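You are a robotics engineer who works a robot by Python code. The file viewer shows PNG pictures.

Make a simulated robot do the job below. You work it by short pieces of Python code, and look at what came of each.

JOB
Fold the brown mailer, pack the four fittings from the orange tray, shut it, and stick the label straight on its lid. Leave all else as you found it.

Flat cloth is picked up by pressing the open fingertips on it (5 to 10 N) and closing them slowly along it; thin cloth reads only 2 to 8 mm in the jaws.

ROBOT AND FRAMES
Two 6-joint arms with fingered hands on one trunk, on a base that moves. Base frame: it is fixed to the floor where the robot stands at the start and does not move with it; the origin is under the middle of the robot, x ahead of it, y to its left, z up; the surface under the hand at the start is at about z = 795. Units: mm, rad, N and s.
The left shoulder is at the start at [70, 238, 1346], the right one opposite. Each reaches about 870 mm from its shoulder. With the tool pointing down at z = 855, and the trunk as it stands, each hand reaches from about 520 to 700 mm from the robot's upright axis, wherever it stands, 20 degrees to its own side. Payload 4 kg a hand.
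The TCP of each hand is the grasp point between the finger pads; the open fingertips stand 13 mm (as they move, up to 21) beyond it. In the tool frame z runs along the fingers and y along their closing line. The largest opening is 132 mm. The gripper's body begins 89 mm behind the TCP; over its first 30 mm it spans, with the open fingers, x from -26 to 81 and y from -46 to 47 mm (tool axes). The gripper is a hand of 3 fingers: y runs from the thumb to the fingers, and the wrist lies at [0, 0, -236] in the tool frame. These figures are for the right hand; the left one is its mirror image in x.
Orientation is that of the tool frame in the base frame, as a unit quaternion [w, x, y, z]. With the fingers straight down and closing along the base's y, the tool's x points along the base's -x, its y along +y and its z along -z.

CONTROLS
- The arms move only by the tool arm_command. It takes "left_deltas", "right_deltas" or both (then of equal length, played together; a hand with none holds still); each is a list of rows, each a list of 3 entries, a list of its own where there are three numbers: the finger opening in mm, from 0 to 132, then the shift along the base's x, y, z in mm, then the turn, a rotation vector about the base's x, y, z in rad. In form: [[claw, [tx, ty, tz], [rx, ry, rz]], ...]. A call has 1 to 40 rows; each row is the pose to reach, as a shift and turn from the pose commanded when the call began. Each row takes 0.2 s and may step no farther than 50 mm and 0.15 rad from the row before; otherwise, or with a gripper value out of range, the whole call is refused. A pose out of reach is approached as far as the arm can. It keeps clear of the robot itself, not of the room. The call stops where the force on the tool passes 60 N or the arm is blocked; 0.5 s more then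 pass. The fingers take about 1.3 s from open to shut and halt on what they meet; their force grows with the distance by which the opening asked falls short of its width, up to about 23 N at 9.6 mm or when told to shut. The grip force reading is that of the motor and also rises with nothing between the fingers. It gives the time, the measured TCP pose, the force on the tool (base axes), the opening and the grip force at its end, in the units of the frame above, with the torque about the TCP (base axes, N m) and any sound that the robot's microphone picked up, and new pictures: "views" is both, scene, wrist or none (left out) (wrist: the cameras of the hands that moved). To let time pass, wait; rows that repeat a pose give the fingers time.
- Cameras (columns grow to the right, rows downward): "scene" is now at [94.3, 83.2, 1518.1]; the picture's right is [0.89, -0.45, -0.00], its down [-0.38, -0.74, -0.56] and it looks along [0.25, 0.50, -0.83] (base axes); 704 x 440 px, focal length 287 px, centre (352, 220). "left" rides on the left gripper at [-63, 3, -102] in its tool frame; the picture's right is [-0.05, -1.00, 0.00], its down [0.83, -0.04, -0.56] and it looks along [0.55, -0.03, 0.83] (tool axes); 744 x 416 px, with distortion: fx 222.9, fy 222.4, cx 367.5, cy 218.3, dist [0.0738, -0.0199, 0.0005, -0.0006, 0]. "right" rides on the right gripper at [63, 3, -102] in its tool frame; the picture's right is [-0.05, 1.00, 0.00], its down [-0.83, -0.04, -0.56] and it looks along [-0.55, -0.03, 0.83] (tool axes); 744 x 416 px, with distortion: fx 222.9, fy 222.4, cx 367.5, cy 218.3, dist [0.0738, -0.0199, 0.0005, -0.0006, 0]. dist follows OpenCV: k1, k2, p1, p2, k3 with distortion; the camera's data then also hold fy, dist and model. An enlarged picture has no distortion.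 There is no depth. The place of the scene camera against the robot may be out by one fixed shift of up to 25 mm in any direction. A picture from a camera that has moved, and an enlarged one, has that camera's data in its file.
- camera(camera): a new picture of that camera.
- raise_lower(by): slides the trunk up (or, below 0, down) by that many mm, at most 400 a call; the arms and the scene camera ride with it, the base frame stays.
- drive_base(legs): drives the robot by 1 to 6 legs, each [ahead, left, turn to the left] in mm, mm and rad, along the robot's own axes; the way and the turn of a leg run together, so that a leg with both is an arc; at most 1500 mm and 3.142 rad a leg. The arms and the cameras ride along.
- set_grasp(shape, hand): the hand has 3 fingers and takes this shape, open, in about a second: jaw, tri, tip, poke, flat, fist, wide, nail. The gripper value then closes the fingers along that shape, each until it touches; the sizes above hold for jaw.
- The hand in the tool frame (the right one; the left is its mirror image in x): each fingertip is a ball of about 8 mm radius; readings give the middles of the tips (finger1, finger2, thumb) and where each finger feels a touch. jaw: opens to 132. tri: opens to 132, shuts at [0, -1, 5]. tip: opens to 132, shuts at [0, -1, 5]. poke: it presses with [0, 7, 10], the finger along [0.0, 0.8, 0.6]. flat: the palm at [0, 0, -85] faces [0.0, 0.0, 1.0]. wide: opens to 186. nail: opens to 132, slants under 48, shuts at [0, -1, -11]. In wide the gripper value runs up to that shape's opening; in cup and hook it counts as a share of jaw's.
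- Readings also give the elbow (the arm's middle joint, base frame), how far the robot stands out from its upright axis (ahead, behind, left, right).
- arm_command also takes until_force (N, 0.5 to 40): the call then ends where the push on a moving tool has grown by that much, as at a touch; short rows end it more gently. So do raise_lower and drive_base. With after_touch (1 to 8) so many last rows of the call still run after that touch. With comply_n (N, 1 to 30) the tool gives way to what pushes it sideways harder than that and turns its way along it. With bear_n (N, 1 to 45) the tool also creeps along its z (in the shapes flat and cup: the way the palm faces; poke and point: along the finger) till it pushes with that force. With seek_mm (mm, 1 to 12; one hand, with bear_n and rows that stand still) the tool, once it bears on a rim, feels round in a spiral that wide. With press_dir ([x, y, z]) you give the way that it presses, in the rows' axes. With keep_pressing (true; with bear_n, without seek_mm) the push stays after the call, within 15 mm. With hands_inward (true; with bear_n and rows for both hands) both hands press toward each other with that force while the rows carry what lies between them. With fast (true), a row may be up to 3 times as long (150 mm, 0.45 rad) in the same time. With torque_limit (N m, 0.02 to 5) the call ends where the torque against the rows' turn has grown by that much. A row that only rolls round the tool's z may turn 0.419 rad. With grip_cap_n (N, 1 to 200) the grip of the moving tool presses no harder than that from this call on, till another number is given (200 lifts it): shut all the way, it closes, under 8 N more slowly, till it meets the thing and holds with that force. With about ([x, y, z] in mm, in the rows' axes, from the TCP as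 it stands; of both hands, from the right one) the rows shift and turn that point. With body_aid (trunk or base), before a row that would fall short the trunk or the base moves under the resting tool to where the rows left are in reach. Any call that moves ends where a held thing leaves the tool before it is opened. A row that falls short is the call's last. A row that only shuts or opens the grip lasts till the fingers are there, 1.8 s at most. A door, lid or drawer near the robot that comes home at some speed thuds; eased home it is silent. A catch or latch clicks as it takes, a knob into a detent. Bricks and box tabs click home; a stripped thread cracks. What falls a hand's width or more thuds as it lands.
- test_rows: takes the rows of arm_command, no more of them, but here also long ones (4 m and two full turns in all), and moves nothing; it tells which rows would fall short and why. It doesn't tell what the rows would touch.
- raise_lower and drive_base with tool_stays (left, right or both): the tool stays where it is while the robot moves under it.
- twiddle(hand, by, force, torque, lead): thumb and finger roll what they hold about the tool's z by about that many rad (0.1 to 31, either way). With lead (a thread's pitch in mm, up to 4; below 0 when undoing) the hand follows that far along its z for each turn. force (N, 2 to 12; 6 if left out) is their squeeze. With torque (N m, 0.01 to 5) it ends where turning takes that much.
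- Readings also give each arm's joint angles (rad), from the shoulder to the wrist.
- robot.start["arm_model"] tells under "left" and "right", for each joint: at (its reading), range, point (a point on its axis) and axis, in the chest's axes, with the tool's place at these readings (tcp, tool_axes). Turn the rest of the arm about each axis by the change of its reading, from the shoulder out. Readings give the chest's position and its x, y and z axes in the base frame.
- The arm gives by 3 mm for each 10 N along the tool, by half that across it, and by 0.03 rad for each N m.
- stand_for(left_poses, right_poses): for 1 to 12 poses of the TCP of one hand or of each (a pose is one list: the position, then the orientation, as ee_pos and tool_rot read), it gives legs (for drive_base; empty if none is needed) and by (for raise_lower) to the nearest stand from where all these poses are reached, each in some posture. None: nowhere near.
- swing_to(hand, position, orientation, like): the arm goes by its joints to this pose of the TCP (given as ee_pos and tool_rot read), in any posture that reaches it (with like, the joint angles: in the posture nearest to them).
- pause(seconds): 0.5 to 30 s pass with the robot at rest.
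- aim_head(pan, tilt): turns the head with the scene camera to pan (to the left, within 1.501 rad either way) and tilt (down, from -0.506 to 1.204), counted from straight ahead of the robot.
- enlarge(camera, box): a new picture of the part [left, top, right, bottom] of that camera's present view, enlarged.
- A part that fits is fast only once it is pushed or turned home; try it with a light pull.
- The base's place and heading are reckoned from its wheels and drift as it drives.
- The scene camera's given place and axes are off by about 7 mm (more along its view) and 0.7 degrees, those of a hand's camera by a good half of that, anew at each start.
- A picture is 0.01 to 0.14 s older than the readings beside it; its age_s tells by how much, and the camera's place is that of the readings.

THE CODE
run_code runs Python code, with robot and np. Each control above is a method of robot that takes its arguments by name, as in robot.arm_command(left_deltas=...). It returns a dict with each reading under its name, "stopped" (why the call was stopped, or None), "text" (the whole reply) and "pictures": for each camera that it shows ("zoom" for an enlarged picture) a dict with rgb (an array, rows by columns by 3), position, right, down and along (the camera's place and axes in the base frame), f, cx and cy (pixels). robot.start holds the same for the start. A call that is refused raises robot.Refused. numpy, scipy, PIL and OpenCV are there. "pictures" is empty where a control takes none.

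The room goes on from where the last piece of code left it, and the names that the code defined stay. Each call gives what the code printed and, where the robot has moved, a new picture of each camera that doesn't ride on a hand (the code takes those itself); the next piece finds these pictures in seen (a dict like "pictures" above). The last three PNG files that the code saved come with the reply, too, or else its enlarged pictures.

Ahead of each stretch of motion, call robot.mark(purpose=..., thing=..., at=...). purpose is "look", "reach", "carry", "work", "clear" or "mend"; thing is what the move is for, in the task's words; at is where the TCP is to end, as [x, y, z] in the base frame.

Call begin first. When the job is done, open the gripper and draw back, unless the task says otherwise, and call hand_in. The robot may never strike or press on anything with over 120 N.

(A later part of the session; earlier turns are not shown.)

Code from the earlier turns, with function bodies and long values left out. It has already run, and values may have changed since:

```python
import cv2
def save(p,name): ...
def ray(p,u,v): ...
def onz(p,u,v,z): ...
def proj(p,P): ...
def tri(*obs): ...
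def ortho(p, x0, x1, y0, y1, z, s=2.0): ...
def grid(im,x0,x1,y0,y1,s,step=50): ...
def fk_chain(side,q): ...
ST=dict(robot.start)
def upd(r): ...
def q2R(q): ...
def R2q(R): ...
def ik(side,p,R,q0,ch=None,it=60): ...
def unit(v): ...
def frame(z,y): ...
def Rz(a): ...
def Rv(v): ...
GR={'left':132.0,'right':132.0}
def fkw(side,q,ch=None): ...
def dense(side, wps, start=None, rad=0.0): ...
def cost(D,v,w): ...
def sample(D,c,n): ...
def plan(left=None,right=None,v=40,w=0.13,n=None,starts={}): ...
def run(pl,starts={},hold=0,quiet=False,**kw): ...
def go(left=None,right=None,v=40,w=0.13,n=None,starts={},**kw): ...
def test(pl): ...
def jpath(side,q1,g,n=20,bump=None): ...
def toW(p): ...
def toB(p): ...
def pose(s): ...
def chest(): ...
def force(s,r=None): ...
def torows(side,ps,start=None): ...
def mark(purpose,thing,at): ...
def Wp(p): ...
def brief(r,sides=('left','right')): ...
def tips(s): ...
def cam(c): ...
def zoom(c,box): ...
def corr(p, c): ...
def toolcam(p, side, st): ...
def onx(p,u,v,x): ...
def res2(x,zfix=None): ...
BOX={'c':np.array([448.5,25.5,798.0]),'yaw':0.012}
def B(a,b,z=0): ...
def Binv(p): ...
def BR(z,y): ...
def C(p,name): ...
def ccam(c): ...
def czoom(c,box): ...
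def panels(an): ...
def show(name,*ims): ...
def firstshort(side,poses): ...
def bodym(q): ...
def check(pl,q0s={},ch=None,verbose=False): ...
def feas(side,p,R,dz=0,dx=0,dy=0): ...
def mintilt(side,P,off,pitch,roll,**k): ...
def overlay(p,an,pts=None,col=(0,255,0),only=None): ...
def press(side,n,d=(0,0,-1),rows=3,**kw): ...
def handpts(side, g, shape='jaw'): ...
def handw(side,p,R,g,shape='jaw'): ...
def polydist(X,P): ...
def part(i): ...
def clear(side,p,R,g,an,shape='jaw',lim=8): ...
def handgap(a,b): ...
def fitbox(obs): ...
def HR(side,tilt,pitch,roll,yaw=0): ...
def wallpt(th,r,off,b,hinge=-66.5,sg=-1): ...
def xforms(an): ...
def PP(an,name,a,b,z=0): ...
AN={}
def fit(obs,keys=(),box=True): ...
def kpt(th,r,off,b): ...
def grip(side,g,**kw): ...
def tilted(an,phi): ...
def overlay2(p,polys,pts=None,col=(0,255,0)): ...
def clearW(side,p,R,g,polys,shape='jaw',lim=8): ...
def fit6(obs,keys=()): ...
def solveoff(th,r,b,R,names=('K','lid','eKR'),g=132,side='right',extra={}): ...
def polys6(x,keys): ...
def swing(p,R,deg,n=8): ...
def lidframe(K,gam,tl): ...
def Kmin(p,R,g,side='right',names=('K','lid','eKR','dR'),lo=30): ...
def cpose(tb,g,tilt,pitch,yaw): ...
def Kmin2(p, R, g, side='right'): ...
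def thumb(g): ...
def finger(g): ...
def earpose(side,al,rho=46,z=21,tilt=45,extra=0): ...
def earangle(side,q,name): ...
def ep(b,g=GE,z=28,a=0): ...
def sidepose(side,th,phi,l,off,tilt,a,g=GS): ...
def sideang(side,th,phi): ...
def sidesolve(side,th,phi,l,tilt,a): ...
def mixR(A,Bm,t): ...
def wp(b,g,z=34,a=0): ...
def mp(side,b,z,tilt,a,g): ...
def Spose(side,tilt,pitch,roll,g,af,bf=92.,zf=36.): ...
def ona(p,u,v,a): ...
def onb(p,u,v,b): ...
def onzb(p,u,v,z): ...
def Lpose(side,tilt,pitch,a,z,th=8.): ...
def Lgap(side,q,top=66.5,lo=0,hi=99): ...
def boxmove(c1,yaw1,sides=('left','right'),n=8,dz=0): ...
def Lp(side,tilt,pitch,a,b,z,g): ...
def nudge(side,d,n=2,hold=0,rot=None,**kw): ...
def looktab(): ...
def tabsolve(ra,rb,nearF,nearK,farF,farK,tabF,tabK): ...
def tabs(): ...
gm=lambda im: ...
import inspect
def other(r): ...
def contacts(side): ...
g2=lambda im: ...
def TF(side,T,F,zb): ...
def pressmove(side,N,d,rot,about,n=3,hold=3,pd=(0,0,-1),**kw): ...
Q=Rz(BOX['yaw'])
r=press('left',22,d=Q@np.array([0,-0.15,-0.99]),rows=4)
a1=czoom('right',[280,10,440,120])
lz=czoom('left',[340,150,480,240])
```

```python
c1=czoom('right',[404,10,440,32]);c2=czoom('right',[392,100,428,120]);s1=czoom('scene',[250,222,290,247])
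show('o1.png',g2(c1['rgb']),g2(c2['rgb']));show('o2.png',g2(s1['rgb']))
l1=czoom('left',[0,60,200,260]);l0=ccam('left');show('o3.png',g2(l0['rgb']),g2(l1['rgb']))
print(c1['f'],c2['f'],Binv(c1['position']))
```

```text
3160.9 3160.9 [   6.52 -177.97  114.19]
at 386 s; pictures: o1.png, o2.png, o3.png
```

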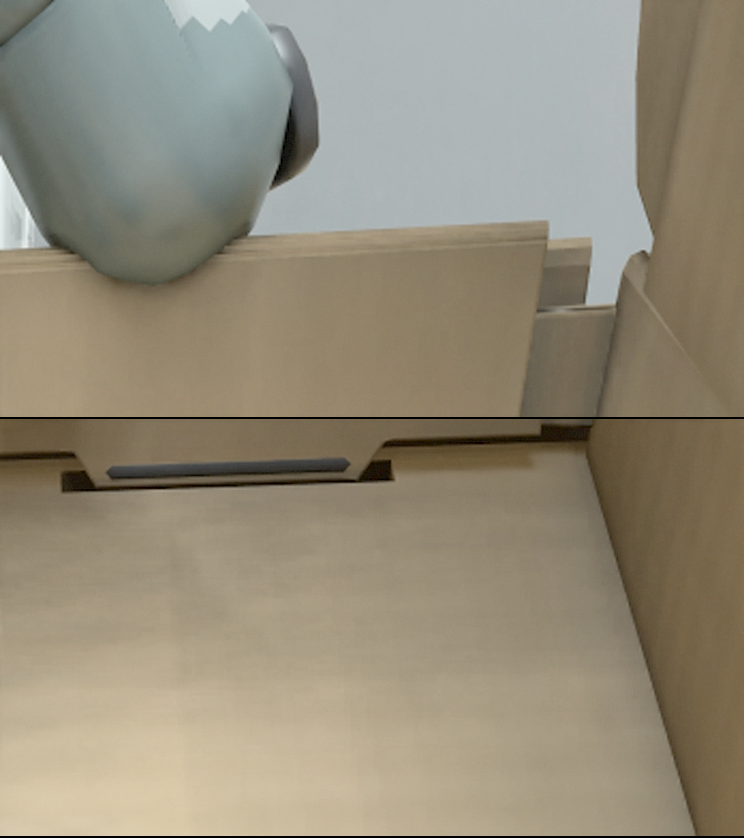

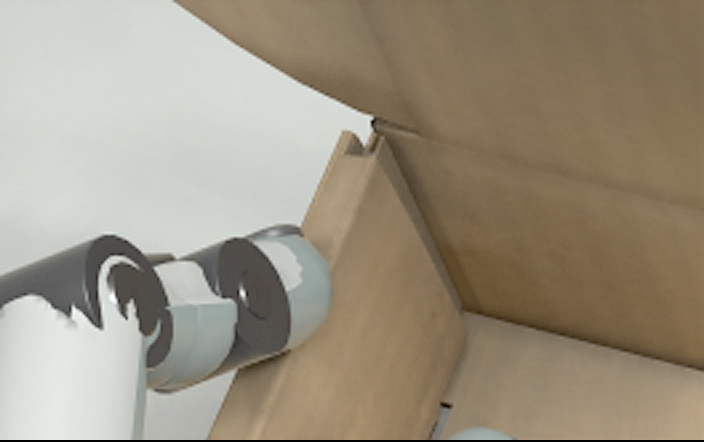

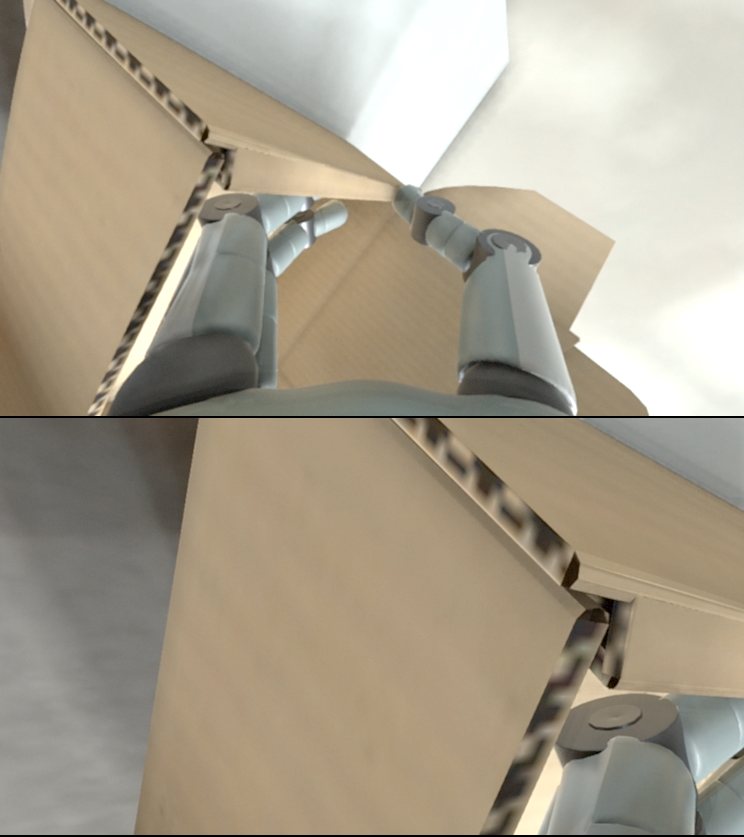

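```python
l1=czoom('left',[180,115,280,205]);im=g2(l1['rgb'])
im=cv2.resize(im,None,fx=2,fy=2,interpolation=cv2.INTER_CUBIC)
show('o1.png',im);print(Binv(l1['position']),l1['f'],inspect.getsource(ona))
# rectified view of the plane a=const
def rect_a(p,a,b0,b1,z0,z1,k=40):
    bb,zz=np.meshgrid(np.linspace(b1,b0,int((b1-b0)*k)),np.linspace(z1,z0,int((z1-z0)*k)))
    X=np.stack([np.full_like(bb,a),bb,zz],-1).reshape(-1,3)@Rz(BOX['yaw']).T+BOX['c']
    uv=proj(p,X).reshape(bb.shape+(2,)).astype(np.float32)
    return cv2.remap(g2(p['rgb']),uv[...,0],uv[...,1],cv2.INTER_CUBIC)
print(ona(l1,372,208,-62))
o=rect_a(l1,-62,98,122,52,74)
for b_ in range(98,123,2): cv2.line(o,(int((122-b_)*40),0),(int((122-b_)*40),15),(255,0,0),1);cv2.putText(o,str(b_),(int((122-b_)*40),28),0,0.4,(255,0,0))
for z_ in range(52,75,2): cv2.line(o,(0,int((74-z_)*40)),(15,int((74-z_)*40)),(255,0,0),1);cv2.putText(o,str(z_),(18,int((74-z_)*40)+4),0,0.4,(255,0,0))
show('o2.png',o)
```

```text
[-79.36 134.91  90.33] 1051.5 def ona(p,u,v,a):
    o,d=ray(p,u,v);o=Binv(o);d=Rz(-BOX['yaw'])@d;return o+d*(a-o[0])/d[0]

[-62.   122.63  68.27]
at 386 s; pictures: o1.png, o2.png
```

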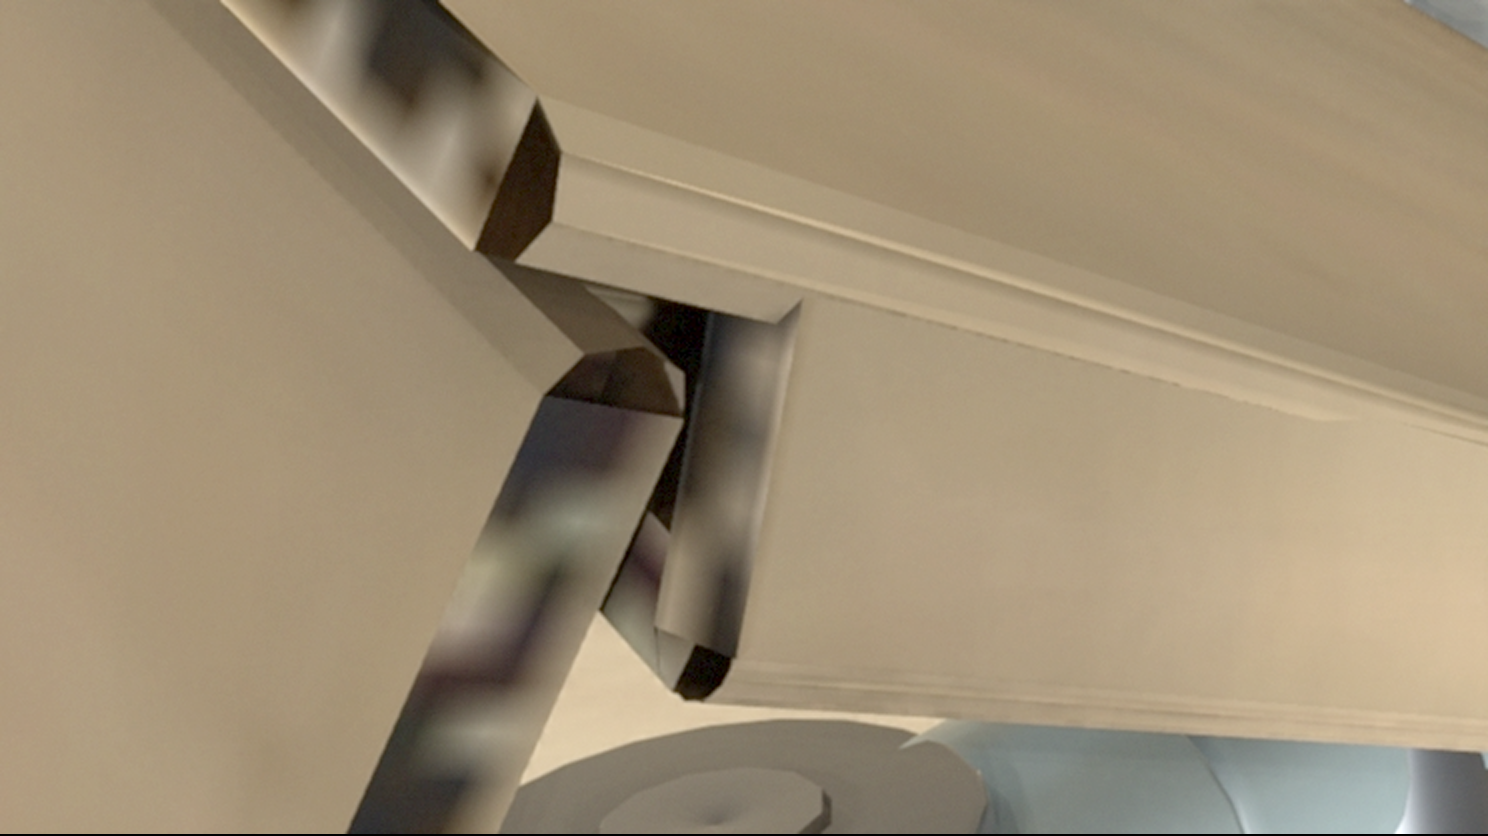

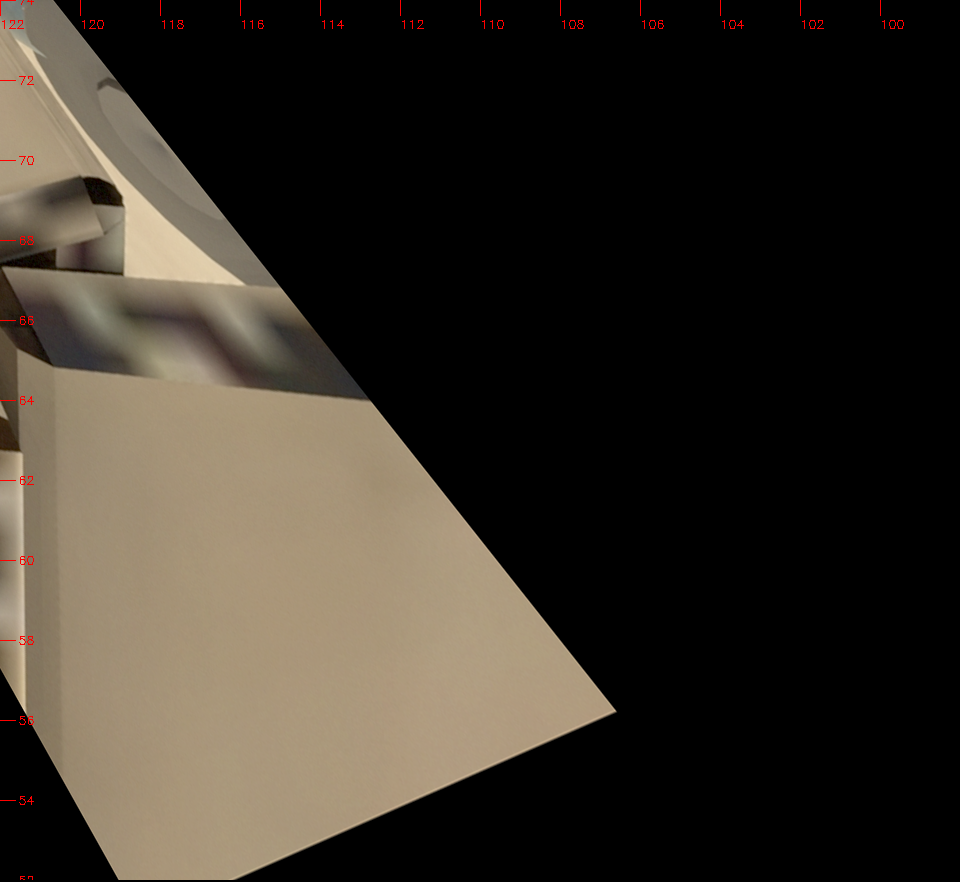

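```python
o=rect_a(l1,-62,114,130,58,74,k=60)
show('o2.png',o)
def A_(u,v,a=-62): return ona(l1,u/2,v/2,a)[1:]
pts={'strip top outer':(803,298),'strip top inner':(737,657),'strip bot outer':(706,315),'strip bot inner':(655,628),'inner wall in':(676,690),'inner wall in low':(601,610),'inner wall out':(650,511),'oL out':(538,97),'oL in':(476,249),'oL out low':(440,0),'oL in low':(222,0)}
for k,v in pts.items(): print(k,A_(*v).round(2))
```

```text
strip top outer [124.41  68.46]
strip top inner [120.02  69.65]
strip bot outer [123.29  67.07]
strip bot inner [119.39  68.17]
inner wall in [118.96  68.9 ]
inner wall in low [118.95  67.17]
inner wall out [120.62  67.36]
oL out [123.84  62.97]
oL in [121.52  62.75]
oL out low [123.86  60.62]
oL in low [121.39  56.21]
at 386 s; pictures: o2.png
```

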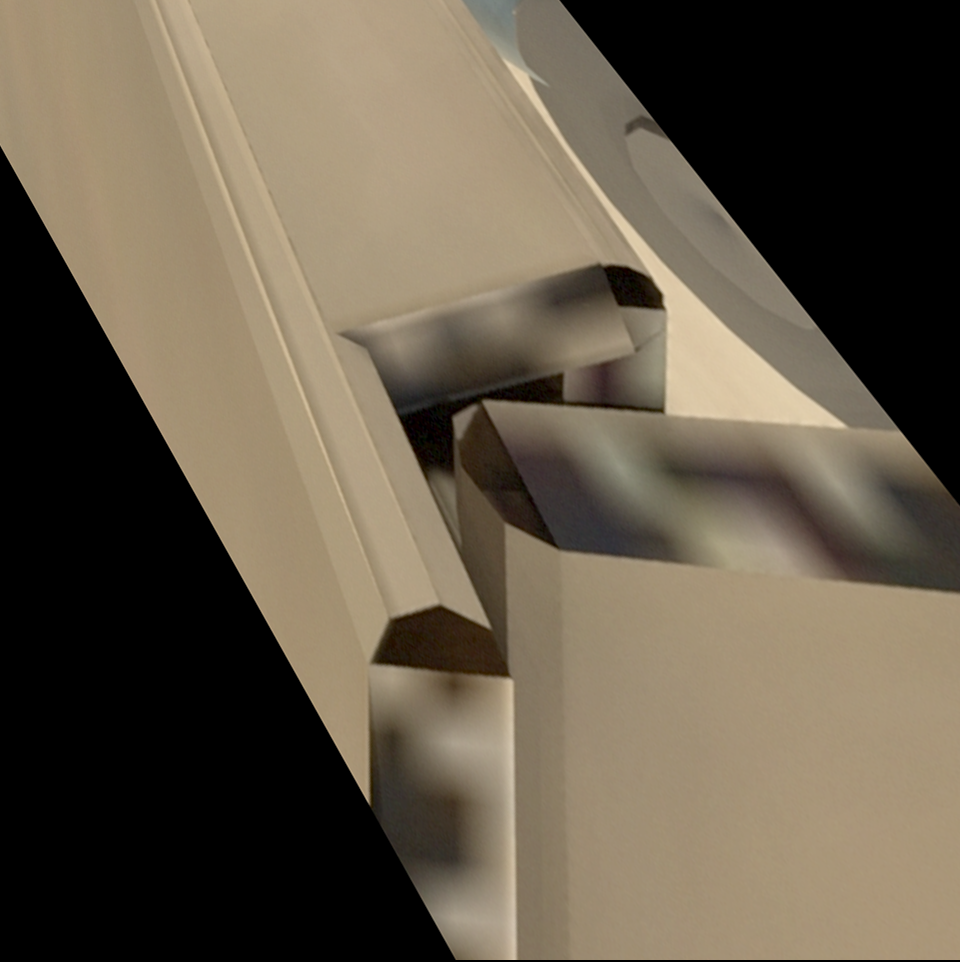

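```python
r=pressmove('left',22,[0,-0.5,0],[-0.07,0,0],B(47.5,108.7,65),n=4,hold=3,pd=(0,-0.15,-1))
contacts('left')
def tabs2():
    ra=czoom('right',[312,96,352,118]);rb=czoom('right',[375,94,415,116])
    show('o1.png',g2(ra['rgb'][60:230]),g2(rb['rgb'][60:230]));print(Binv(tips('left')),ST['left_joint angles']);return ra,rb
ra,rb=tabs2();a1=czoom('right',[280,10,440,120]);l1=czoom('left',[150,80,330,230])
show('o2.png',g2(a1['rgb']),g2(l1['rgb']))
```

```text
t 388.3 stopped: None
  left [394.7 160.8 854.8] F [-0.5  8.4 22.2] M [ 0.09 -0.36  0.14] w 23.1 gf 0.0
  right [325.9 -24.  827.4] F [-0.7 -3.1 -3.4] M [0.04 0.07 0.09] w 132.0 gf 0.1
  > left_mean force: [-2.04, 7.93, 22.05]
  > left_touch: [[-18.3, 16.2, 5.6], -, [-1.3, -15.2, 6.7]]
  > right_mean force: [0.03, -2.16, -2.76]
  > right_touch: [[11.5, 65.3, -8.7], [-11.5, 63.8, -3.2], [-0.1, -72.9, 3.6]]
[]
[[-18.3, 16.2, 5.6], None, [-1.3, -15.2, 6.7]]
[ 26.3 105.4  34.7] n [-0.05  1.   -0.08] 6.8
[ 47.5 108.2  63.3] n [-0.11 -0.25 -0.96] 6.4
[[ 26.6   98.67  35.28]
 [ 35.68  78.48  45.83]
 [ 48.23 109.8   69.51]] [-0.665, 0.007, 0.0, 2.059, 0.131, -0.44, -2.791]
at 388 s; pictures: scene, o1.png, o2.png
```

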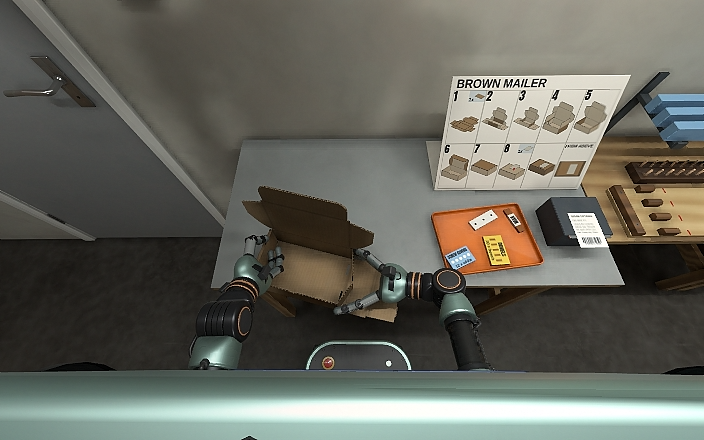

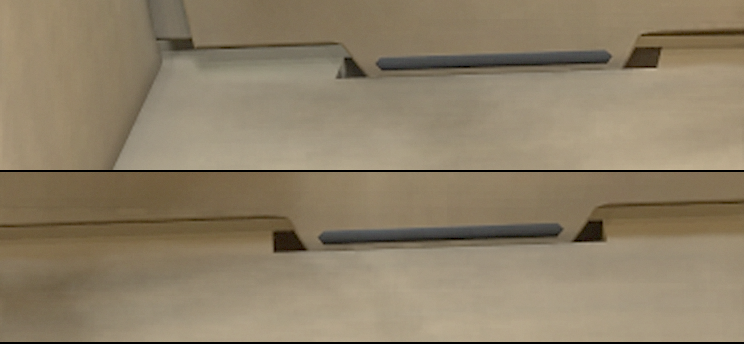

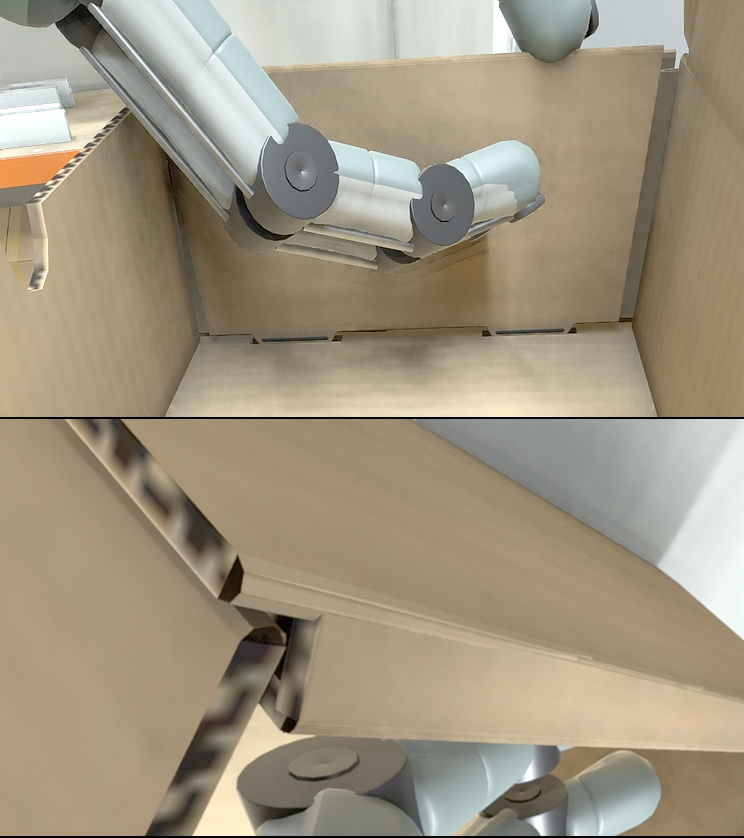

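```python
r=grip('right',110,grip_cap_n=11)
r=press('left',4,rows=4);contacts('left')
fi=tips('left')[0]
r=pressmove('left',4,[0,0.3,0],[0.055,0,-0.03],fi,n=3,hold=1);contacts('left')
ra,rb=tabs2();a1=czoom('right',[280,10,440,120]);lz=czoom('left',[340,150,480,240])
show('o2.png',g2(a1['rgb']),g2(lz['rgb']))
```

```text
t 389.2 stopped: None
  right [325.  -27.  826.8] F [-2.3 -4.5 -0.3] M [0.03 0.06 0.22] w 131.8 gf 11.2
  > left_mean force: [-1.4, 7.33, 22.23]
  > left_touch: [[-16.2, 15.9, 7.0], -, [-0.3, -16.3, 6.9]]
  > right_mean force: [-1.19, -3.28, 0.61]
  > right_touch: [[12.1, 62.7, -4.5], [-11.3, 63.9, 0.6], [-0.2, -71.2, 5.4]]
t 390.5 stopped: None
  left [395.  160.  860.7] F [4.5 3.5 6.9] M [ 0.01 -0.09  0.04] w 20.8 gf 0.0
  right [325.4 -25.5 826.3] F [-3.1 -4.3  0.1] M [0.01 0.01 0.29] w 130.9 gf 10.8
  > left_mean force: [3.4, 6.33, 10.71]
  > left_touch: [[-17.3, 14.5, 5.6], -, [-2.7, -10.5, 6.8]]
  > right_mean force: [-2.96, -5.64, -0.07]
  > right_touch: [[11.6, 63.0, -1.4], [-11.5, 63.3, 1.6], [0.1, -70.6, 3.9]]
[[-17.3, 14.5, 5.6], None, [-2.7, -10.5, 6.8]]
[ 27.5 104.7  42.4] n [0.09 0.99 0.06] 7.1
[ 45.5 106.1  65. ] n [-0.01 -0.12 -0.99] 6.9
t 391.8 stopped: None
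  left [391.9 159.8 858.4] F [-0.4 -1.3  1.8] M [ 0.01 -0.06 -0.01] w 22.0 gf 0.1
  right [325.9 -23.2 827.3] F [-1.6  0.1  0.6] M [-0.    0.03  0.24] w 130.9 gf 10.3
  > left_touch: [-, -, [-6.4, -15.3, 6.9]]
  > right_touch: [[11.6, 63.0, -0.6], [-10.7, 63.6, 0.4], [-0.6, -70.8, 4.6]]
[]
[None, None, [-6.4, -15.3, 6.9]]
[ 43.8 110.6  65.2] n [-0.04  0.61 -0.79] 7.6
[[ 23.67  98.19  39.8 ]
 [ 32.21  77.56  48.59]
 [ 44.07 105.97  71.18]] [-0.674, -0.01, 0.0, 2.089, 0.115, -0.485, -2.847]
at 392 s; pictures: scene, o1.png, o2.png
```

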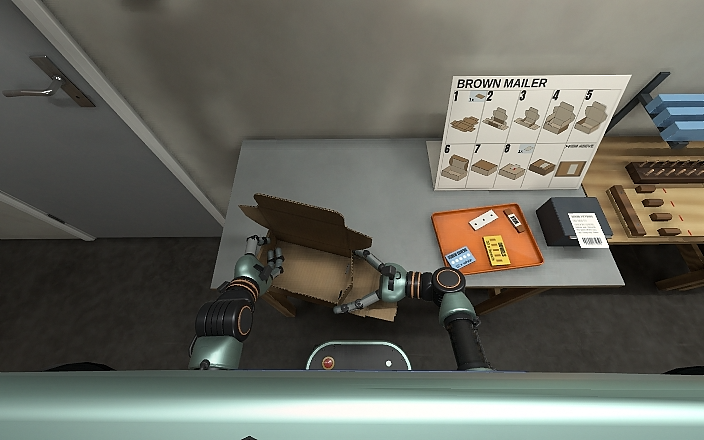

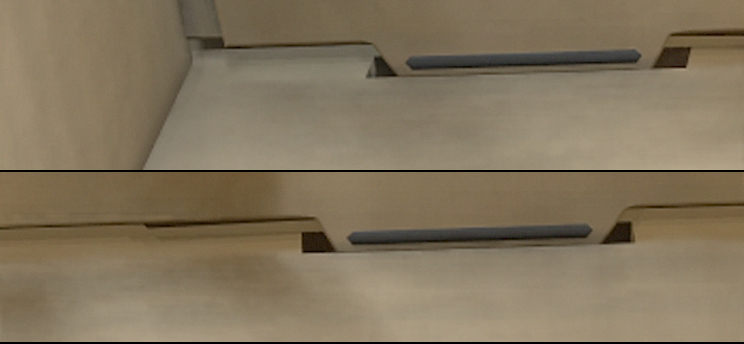

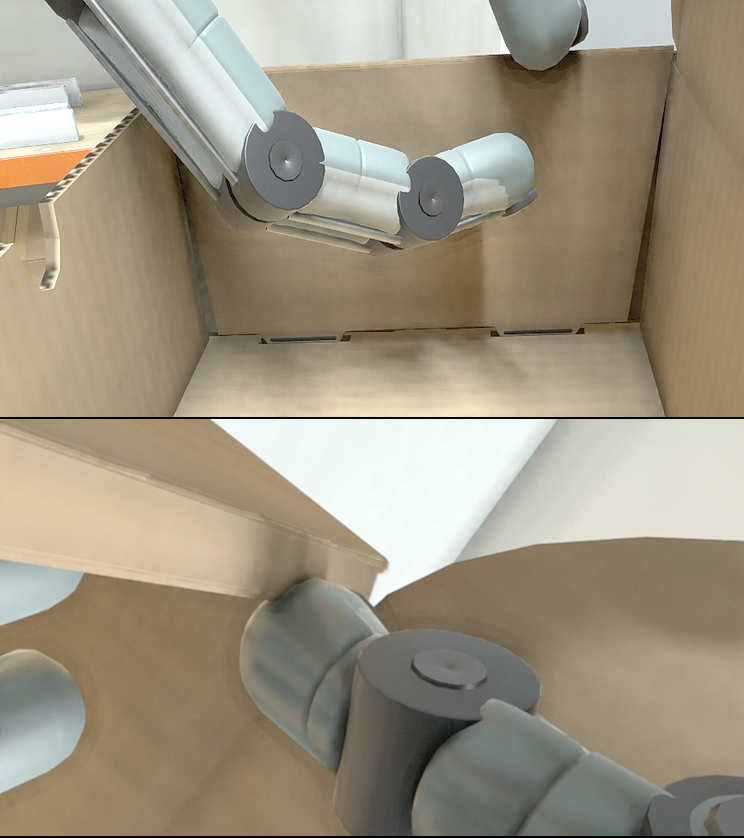

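```python
p,R=pose('left');fi=tips('left')[0]
rv=Q@np.array([-0.13,0,0.05])
P3=[(p+Q@np.array([0,0,6.5]),R,GR['left']),(fi+Rv(rv)@(p-fi)+Q@np.array([0,0.7,7.5]),Rv(rv)@R,GR['left'])]
print(Binv(P3[1][0]+P3[1][1]@thumb(22.4)))
r=go(left=P3,n=3,hold=1)
print(Binv(tips('left')));contacts('left')
ra,rb=tabs2();a1=czoom('right',[280,10,440,120]);lz=czoom('left',[340,150,480,240])
show('o2.png',g2(a1['rgb']),g2(lz['rgb']))
```

```text
[ 45.82 113.23  78.48]
left 3 rows; err 0.0 margins [0.48 0.43 0.4  2.69 1.48 0.22] body 0.184 jump 0.06 q_end [-0.66  0.08  0.    2.11  0.18 -0.53 -2.67]
t 393.1 stopped: None
  left [391.  162.8 864.4] F [ 0.  -1.2  1.5] M [-0.03  0.05  0.  ] w 23.0 gf 0.1
  right [326.9 -23.3 827.8] F [-0.3  0.7  0.8] M [ 0.02 -0.02  0.06] w 130.9 gf 11.4
  > left_touch: [[-16.5, 18.6, 9.6], -, -]
  > right_touch: [[11.9, 63.1, -3.6], [-10.3, 63.9, 1.2], [-0.2, -70.6, 5.9]]
[[ 22.5   97.44  43.53]
 [ 31.62  78.91  57.19]
 [ 43.13 111.62  77.24]]
[[-16.5, 18.6, 9.6], None, None]
[ 24.2 102.   41. ] n [ 0.32  0.83 -0.46] 5.5
[[ 22.5   97.44  43.53]
 [ 31.62  78.91  57.19]
 [ 43.13 111.62  77.24]] [-0.67, 0.061, 0.0, 2.117, 0.178, -0.536, -2.697]
at 393 s; pictures: scene, o1.png, o2.png
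```

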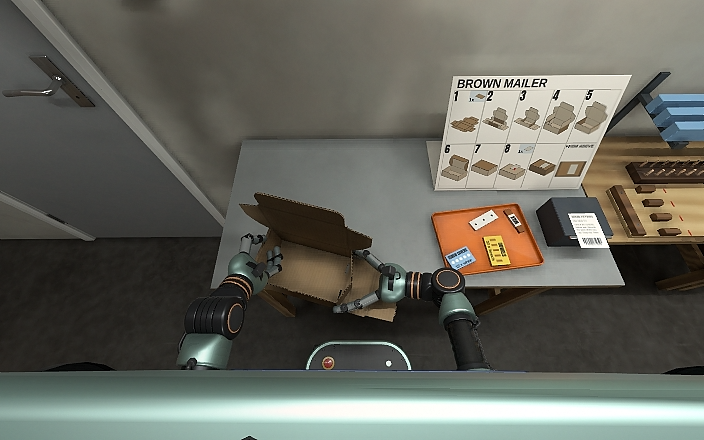

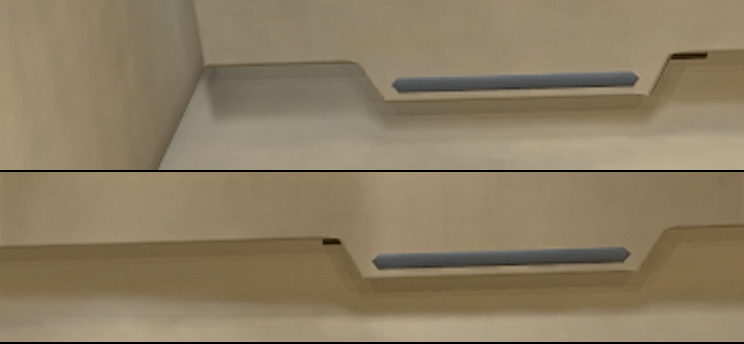

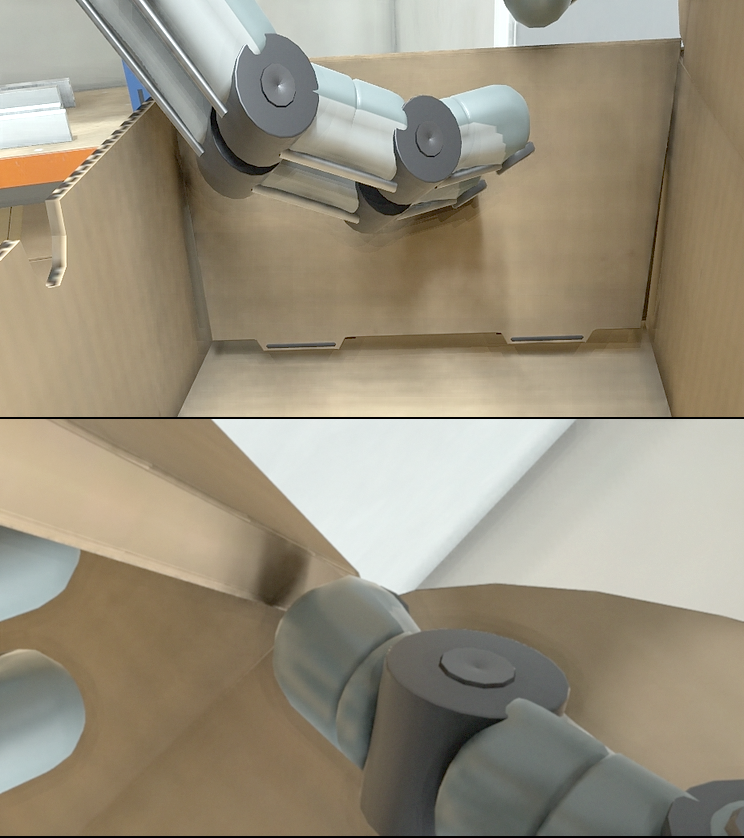

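```python
r=pressmove('left',7,[0,0.8,0],[0,0,0],pose('left')[0],n=1,hold=4)
contacts('left')
ra,rb=tabs2();lz=czoom('left',[340,150,480,240])
show('o2.png',g2(lz['rgb']))
```

```text
t 394.6 stopped: None
  left [392.  163.6 858.1] F [-0.6 -1.4  4.6] M [-0.   -0.06 -0.01] w 22.7 gf 0.1
  right [326.8 -23.3 827.9] F [0.5 1.4 0.1] M [0.05 0.02 0.06] w 131.7 gf 11.3
  > left_mean force: [-0.43, -1.88, 3.49]
  > left_touch: [[-16.5, 15.3, 6.7], -, [-1.9, -14.6, 7.9]]
  > right_mean force: [0.53, 1.92, 0.12]
  > right_touch: [[12.0, 63.0, -4.6], [-10.6, 63.1, 1.8], [0.0, -70.0, 5.5]]
[]
[[-16.5, 15.3, 6.7], None, [-1.9, -14.6, 7.9]]
[ 24.4 104.9  38.5] n [ 0.09  0.98 -0.2 ] 5.6
[ 44.8 111.3  64. ] n [-0.1  -0.25 -0.96] 7.7
[[ 23.91  99.37  39.68]
 [ 32.49  79.9   50.84]
 [ 45.57 113.3   71.48]] [-0.665, 0.061, 0.0, 2.093, 0.183, -0.511, -2.705]
at 395 s; pictures: scene, o1.png, o2.png
```

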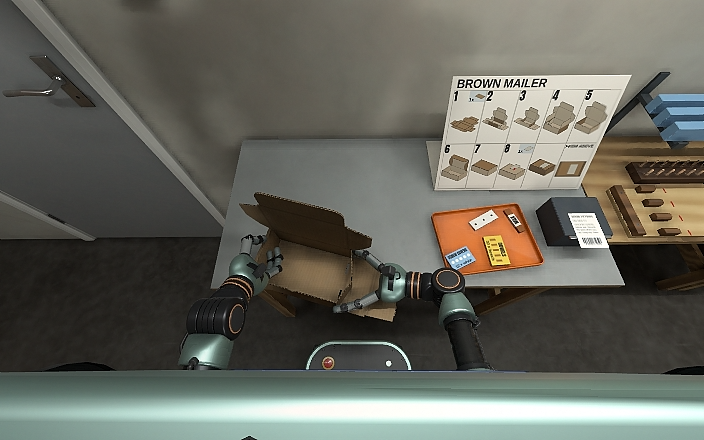

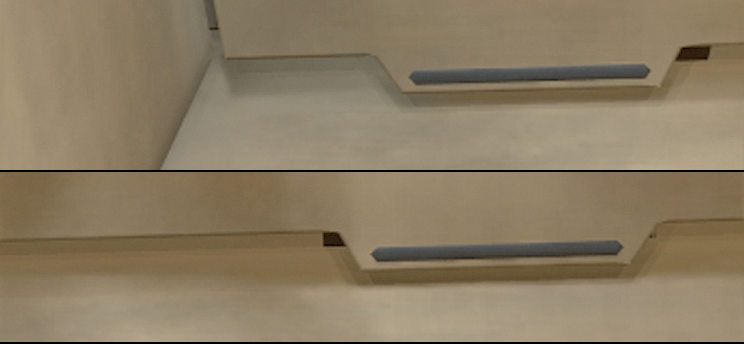

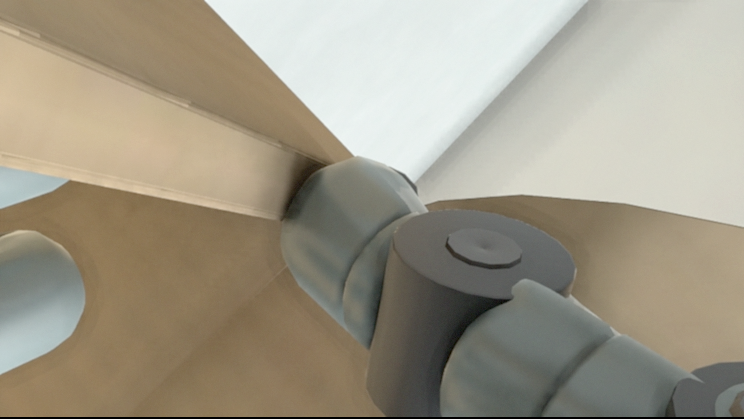

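```python
r=pressmove('left',7,[0,-1.0,0],[0.17,0,-0.055],B(44.8,111.3,64),n=5,hold=2,pd=(0,-0.05,-1))
contacts('left')
ra,rb=tabs2();lz=czoom('left',[340,150,480,240])
show('o2.png',g2(lz['rgb']))
```

```text
t 396.5 stopped: None
  left [392.9 163.5 856.6] F [ 0.  -1.4  7.7] M [-0.05  0.33  0.17] w 23.8 gf 0.0
  right [326.7 -23.2 827.8] F [ 0.8  2.8 -0.4] M [ 0.07 -0.04 -0.02] w 130.7 gf 11.1
  > left_mean force: [1.62, -1.14, 8.13]
  > left_touch: [[-16.4, 46.4, -68.9], -, [-0.6, -15.4, 7.7]]
  > right_mean force: [-0.59, 2.28, 0.34]
  > right_touch: [[11.5, 63.4, -5.1], [-10.7, 64.0, 1.7], [-0.4, -70.7, 6.0]]
[]
[[-16.4, 46.4, -68.9], None, [-0.6, -15.4, 7.7]]
[-49.7  85.4  59.6] n [-0.93 -0.22  0.3 ] 78.9
[ 46.9 109.2  65.3] n [ 0.12 -0.13 -0.98] 6.7
[[ 23.68 102.54  36.28]
 [ 32.46  81.85  46.03]
 [ 46.11 110.1   71.89]] [-0.67, -0.012, 0.0, 2.082, 0.068, -0.476, -2.838]
at 397 s; pictures: scene, o1.png, o2.png
```

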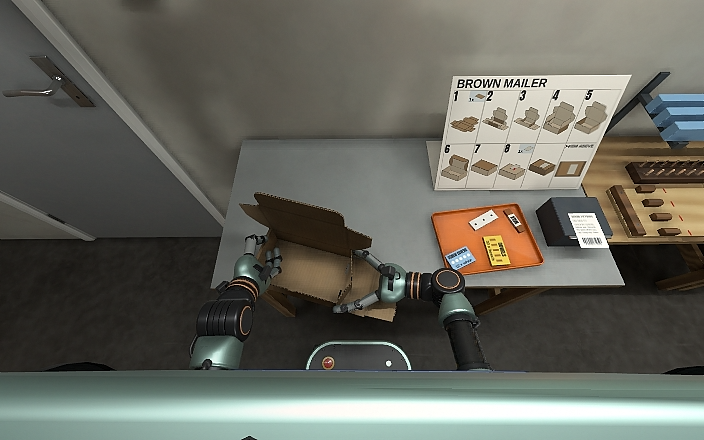

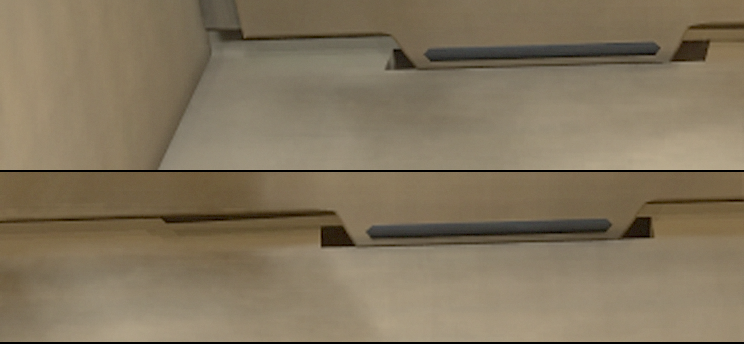

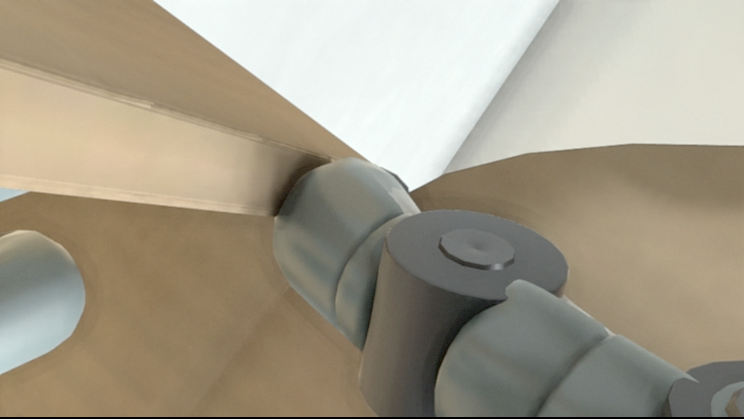

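```python
r=pressmove('left',12,[0,0,0],[0,0.14,0],B(46.9,109.2,65.3),n=3,hold=1,pd=(0,-0.05,-1))
contacts('left')
ra,rb=tabs2();im0=np.vstack([g2(ra['rgb'][60:230]),g2(rb['rgb'][60:230])])
tt=ST['left_touch'][2]
if tt is not None:
    r=press('left',30,d=Q@np.array([0,-0.08,-1]),rows=4);other(r);contacts('left')
ra,rb=tabs2();lz=czoom('left',[340,150,480,240]);l1=czoom('left',[100,60,330,230])
show('o2.png',im0);show('o3.png',g2(lz['rgb']),g2(l1['rgb']))
```

```text
t 397.8 stopped: None
  left [391.7 163.7 856.2] F [-1.7  0.7 12.6] M [ 0.03 -0.26  0.08] w 24.4 gf 0.0
  right [326.3 -23.6 827.9] F [1.8 2.  0.2] M [0.02 0.05 0.07] w 131.4 gf 11.4
  > left_touch: [[-16.9, 15.8, 7.4], -, [-0.1, -17.4, 8.3]]
  > right_touch: [[11.4, 63.0, -1.9], [-10.8, 62.9, 2.3], [1.3, -71.4, 5.8]]
[]
[[-16.9, 15.8, 7.4], None, [-0.1, -17.4, 8.3]]
[ 22.  109.1  37.9] n [ 0.27  0.96 -0.08] 6.4
[ 48.2 109.8  64.3] n [ 0.02 -0.32 -0.95] 5.9
[[ 20.26 102.9   38.42]
 [ 29.67  81.86  45.88]
 [ 48.11 111.67  69.89]] [-0.628, -0.03, 0.0, 2.129, 0.021, -0.686, -2.831]
t 399.1 stopped: None
  left [393.  164.7 854.7] F [-3.2  4.2 28. ] M [ 0.13 -0.53  0.1 ] w 24.1 gf 0.0
  right [325.2 -25.5 826.7] F [ 1.2 -2.   0.7] M [-0.    0.04  0.14] w 117.8 gf 10.8
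  > left_mean force: [-3.79, 2.44, 23.5]
  > left_touch: [-, -, [0.3, -19.1, 8.3]]
  > right_mean force: [0.37, -1.29, 0.2]
  > right_touch: [[12.7, 53.9, 9.1], [-9.8, 53.6, 9.6], [5.1, -64.2, 16.2]]
[]
[None, None, [0.3, -19.1, 8.3]]
[ 50.2 111.3  64.6] n [-0.07 -0.27 -0.96] 6.4
[[ 21.78 104.33  36.66]
 [ 31.03  83.21  44.07]
 [ 50.66 113.03  70.7 ]] [-0.627, -0.031, 0.0, 2.107, 0.014, -0.641, -2.833]
at 399 s; pictures: scene, o1.png, o2.png, o3.png
```

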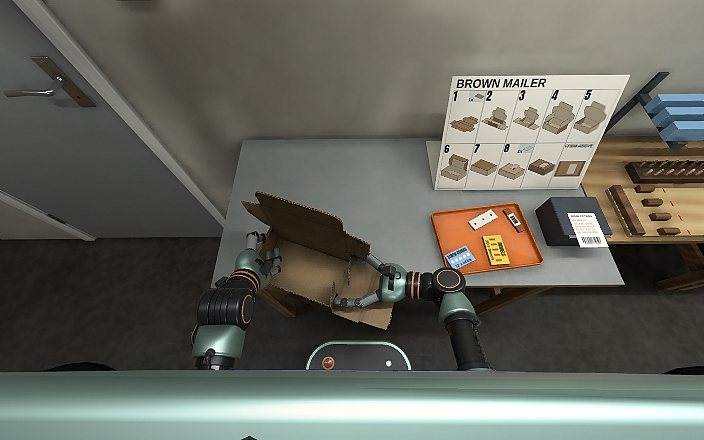

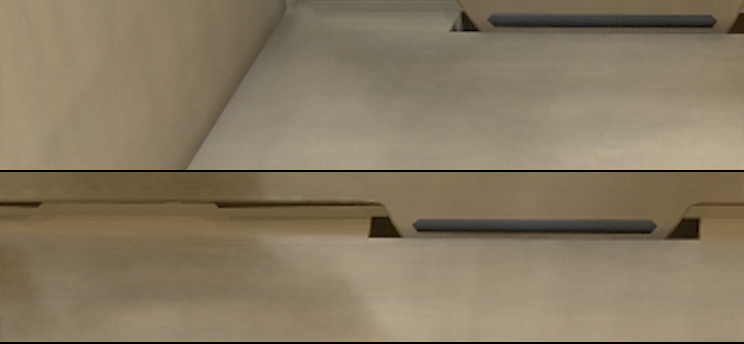

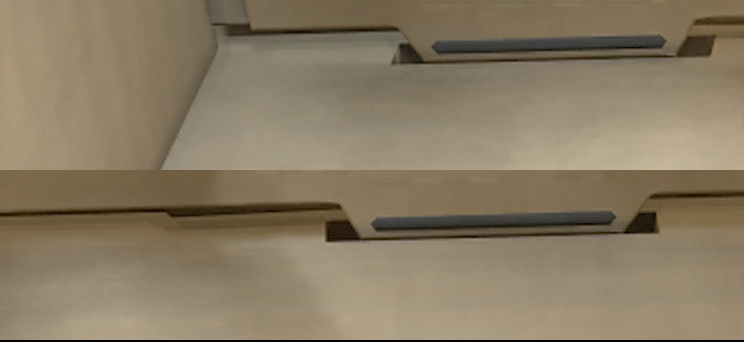

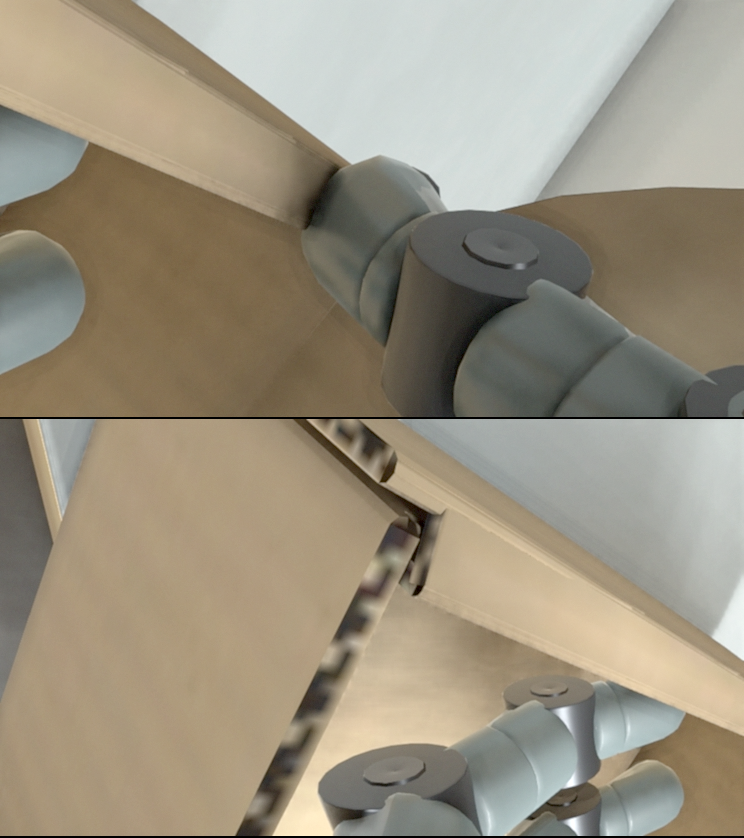

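```python
sc=czoom('scene',[225,175,425,335]);rc=ccam('right');lc=ccam('left')
show('o1.png',overlay(sc,AN,only=['base','F','K']));show('o2.png',g2(rc['rgb']),g2(lc['rgb']))
contacts('right');print(Binv(tips('right')))
```

```text
[[12.7, 53.9, 9.1], [-9.8, 53.6, 9.6], [5.1, -64.2, 16.2]]
[ 55.8 -85.3  38.9] n [-0.98  0.2  -0.02] 7.5
[ 55.7 -90.7  17.1] n [-0.95  0.29  0.15] 6.2
[-62.3 -80.8  29. ] n [-0.49  0.85  0.18] 11.3
[[ 63.1  -86.79  39.1 ]
 [ 61.57 -92.44  16.17]
 [-56.71 -90.42  26.97]]
at 399 s; pictures: o1.png, o2.png
```

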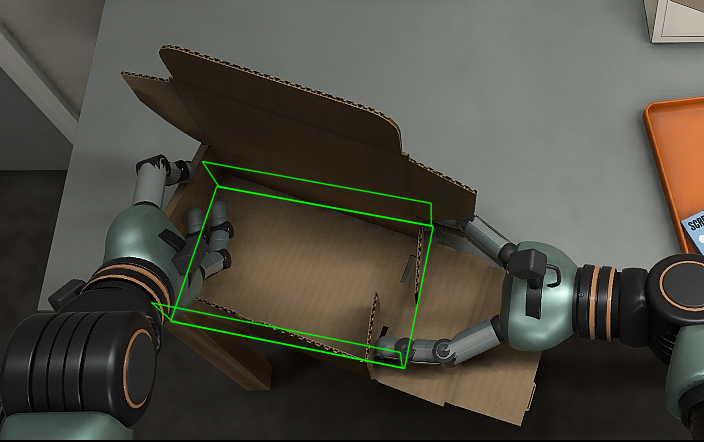

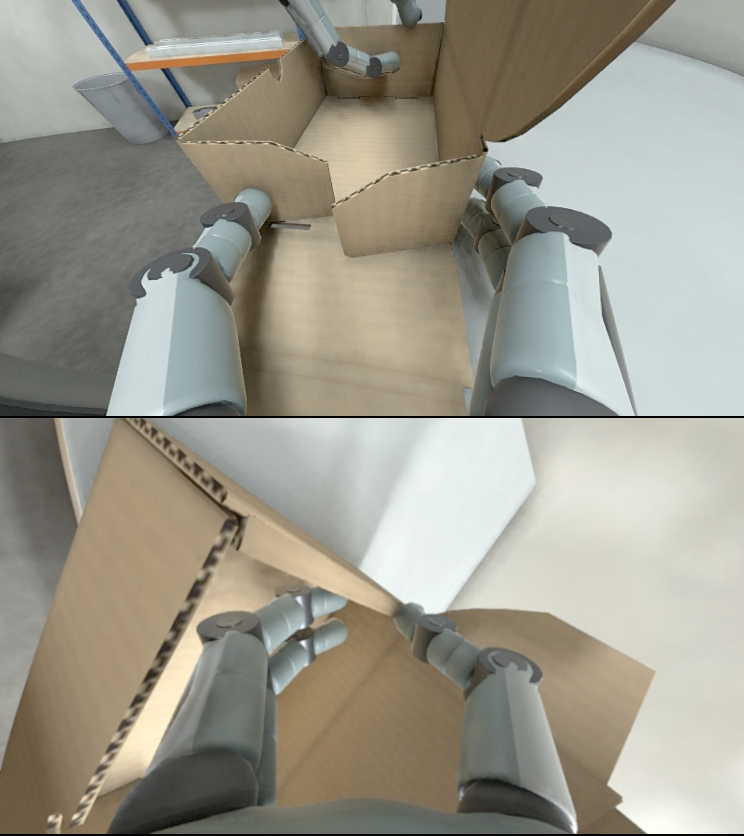

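```python
GR['right']=122.
r=upd(robot.arm_command(right_deltas=[[122.,[0,0,0],[0,0,0]]]));brief(r)
r=press('left',42,d=Q@np.array([0,-0.1,-1]),rows=4);other(r);contacts('left')
def tabs3(bx=(322,88,402,112)):
    ra=czoom('right',[bx[0],bx[1],bx[0]+40,bx[1]+22]);rb=czoom('right',[bx[2]-25,bx[1],bx[2]+15,bx[1]+22])
    show('o1.png',g2(ra['rgb'][90:300]),g2(rb['rgb'][90:300]));return ra,rb
ra,rb=tabs3();lz=czoom('left',[340,150,480,240]);l1=czoom('left',[100,60,330,230])
show('o3.png',g2(lz['rgb']),g2(l1['rgb']))
```

```text
t 401.5 stopped: None
  left [394.9 164.2 855.5] F [ 2.1  6.2 29.9] M [ 0.07 -0.47  0.13] w 23.5 gf 0.0
  right [324.8 -25.2 826.7] F [-1.  -1.1  0.2] M [0.   0.   0.06] w 121.6 gf 0.0
  > left_mean force: [-1.2, 5.5, 29.31]
  > left_touch: [[-17.2, 16.2, 6.7], -, [0.0, -15.9, 6.6]]
  > right_mean force: [0.0, -0.29, 0.05]
  > right_touch: [-, -, [1.9, -68.3, 12.4]]
t 402.6 stopped: None
  left [395.  163.3 856.5] F [ 0.1  7.8 40.2] M [ 0.11 -0.58  0.15] w 23.4 gf 0.0
  right [325.2 -24.1 827.6] F [ 0.5 -0.2  0.4] M [ 0.01 -0.    0.06] w 121.7 gf 0.0
  > left_mean force: [-1.27, 7.43, 37.36]
  > left_touch: [[-17.3, 17.6, 10.2], -, [0.5, -16.8, 6.4]]
  > right_mean force: [-0.37, -0.75, -0.04]
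  > right_touch: [-, -, [1.7, -68.2, 11.9]]
[]
[[-17.3, 17.6, 10.2], None, [0.5, -16.8, 6.4]]
[ 27.  109.6  34.8] n [ 0.25  0.81 -0.53] 7.4
[ 49.7 108.9  66.4] n [-0.21 -0.44 -0.88] 5.6
at 403 s; pictures: scene, o1.png, o3.png
```

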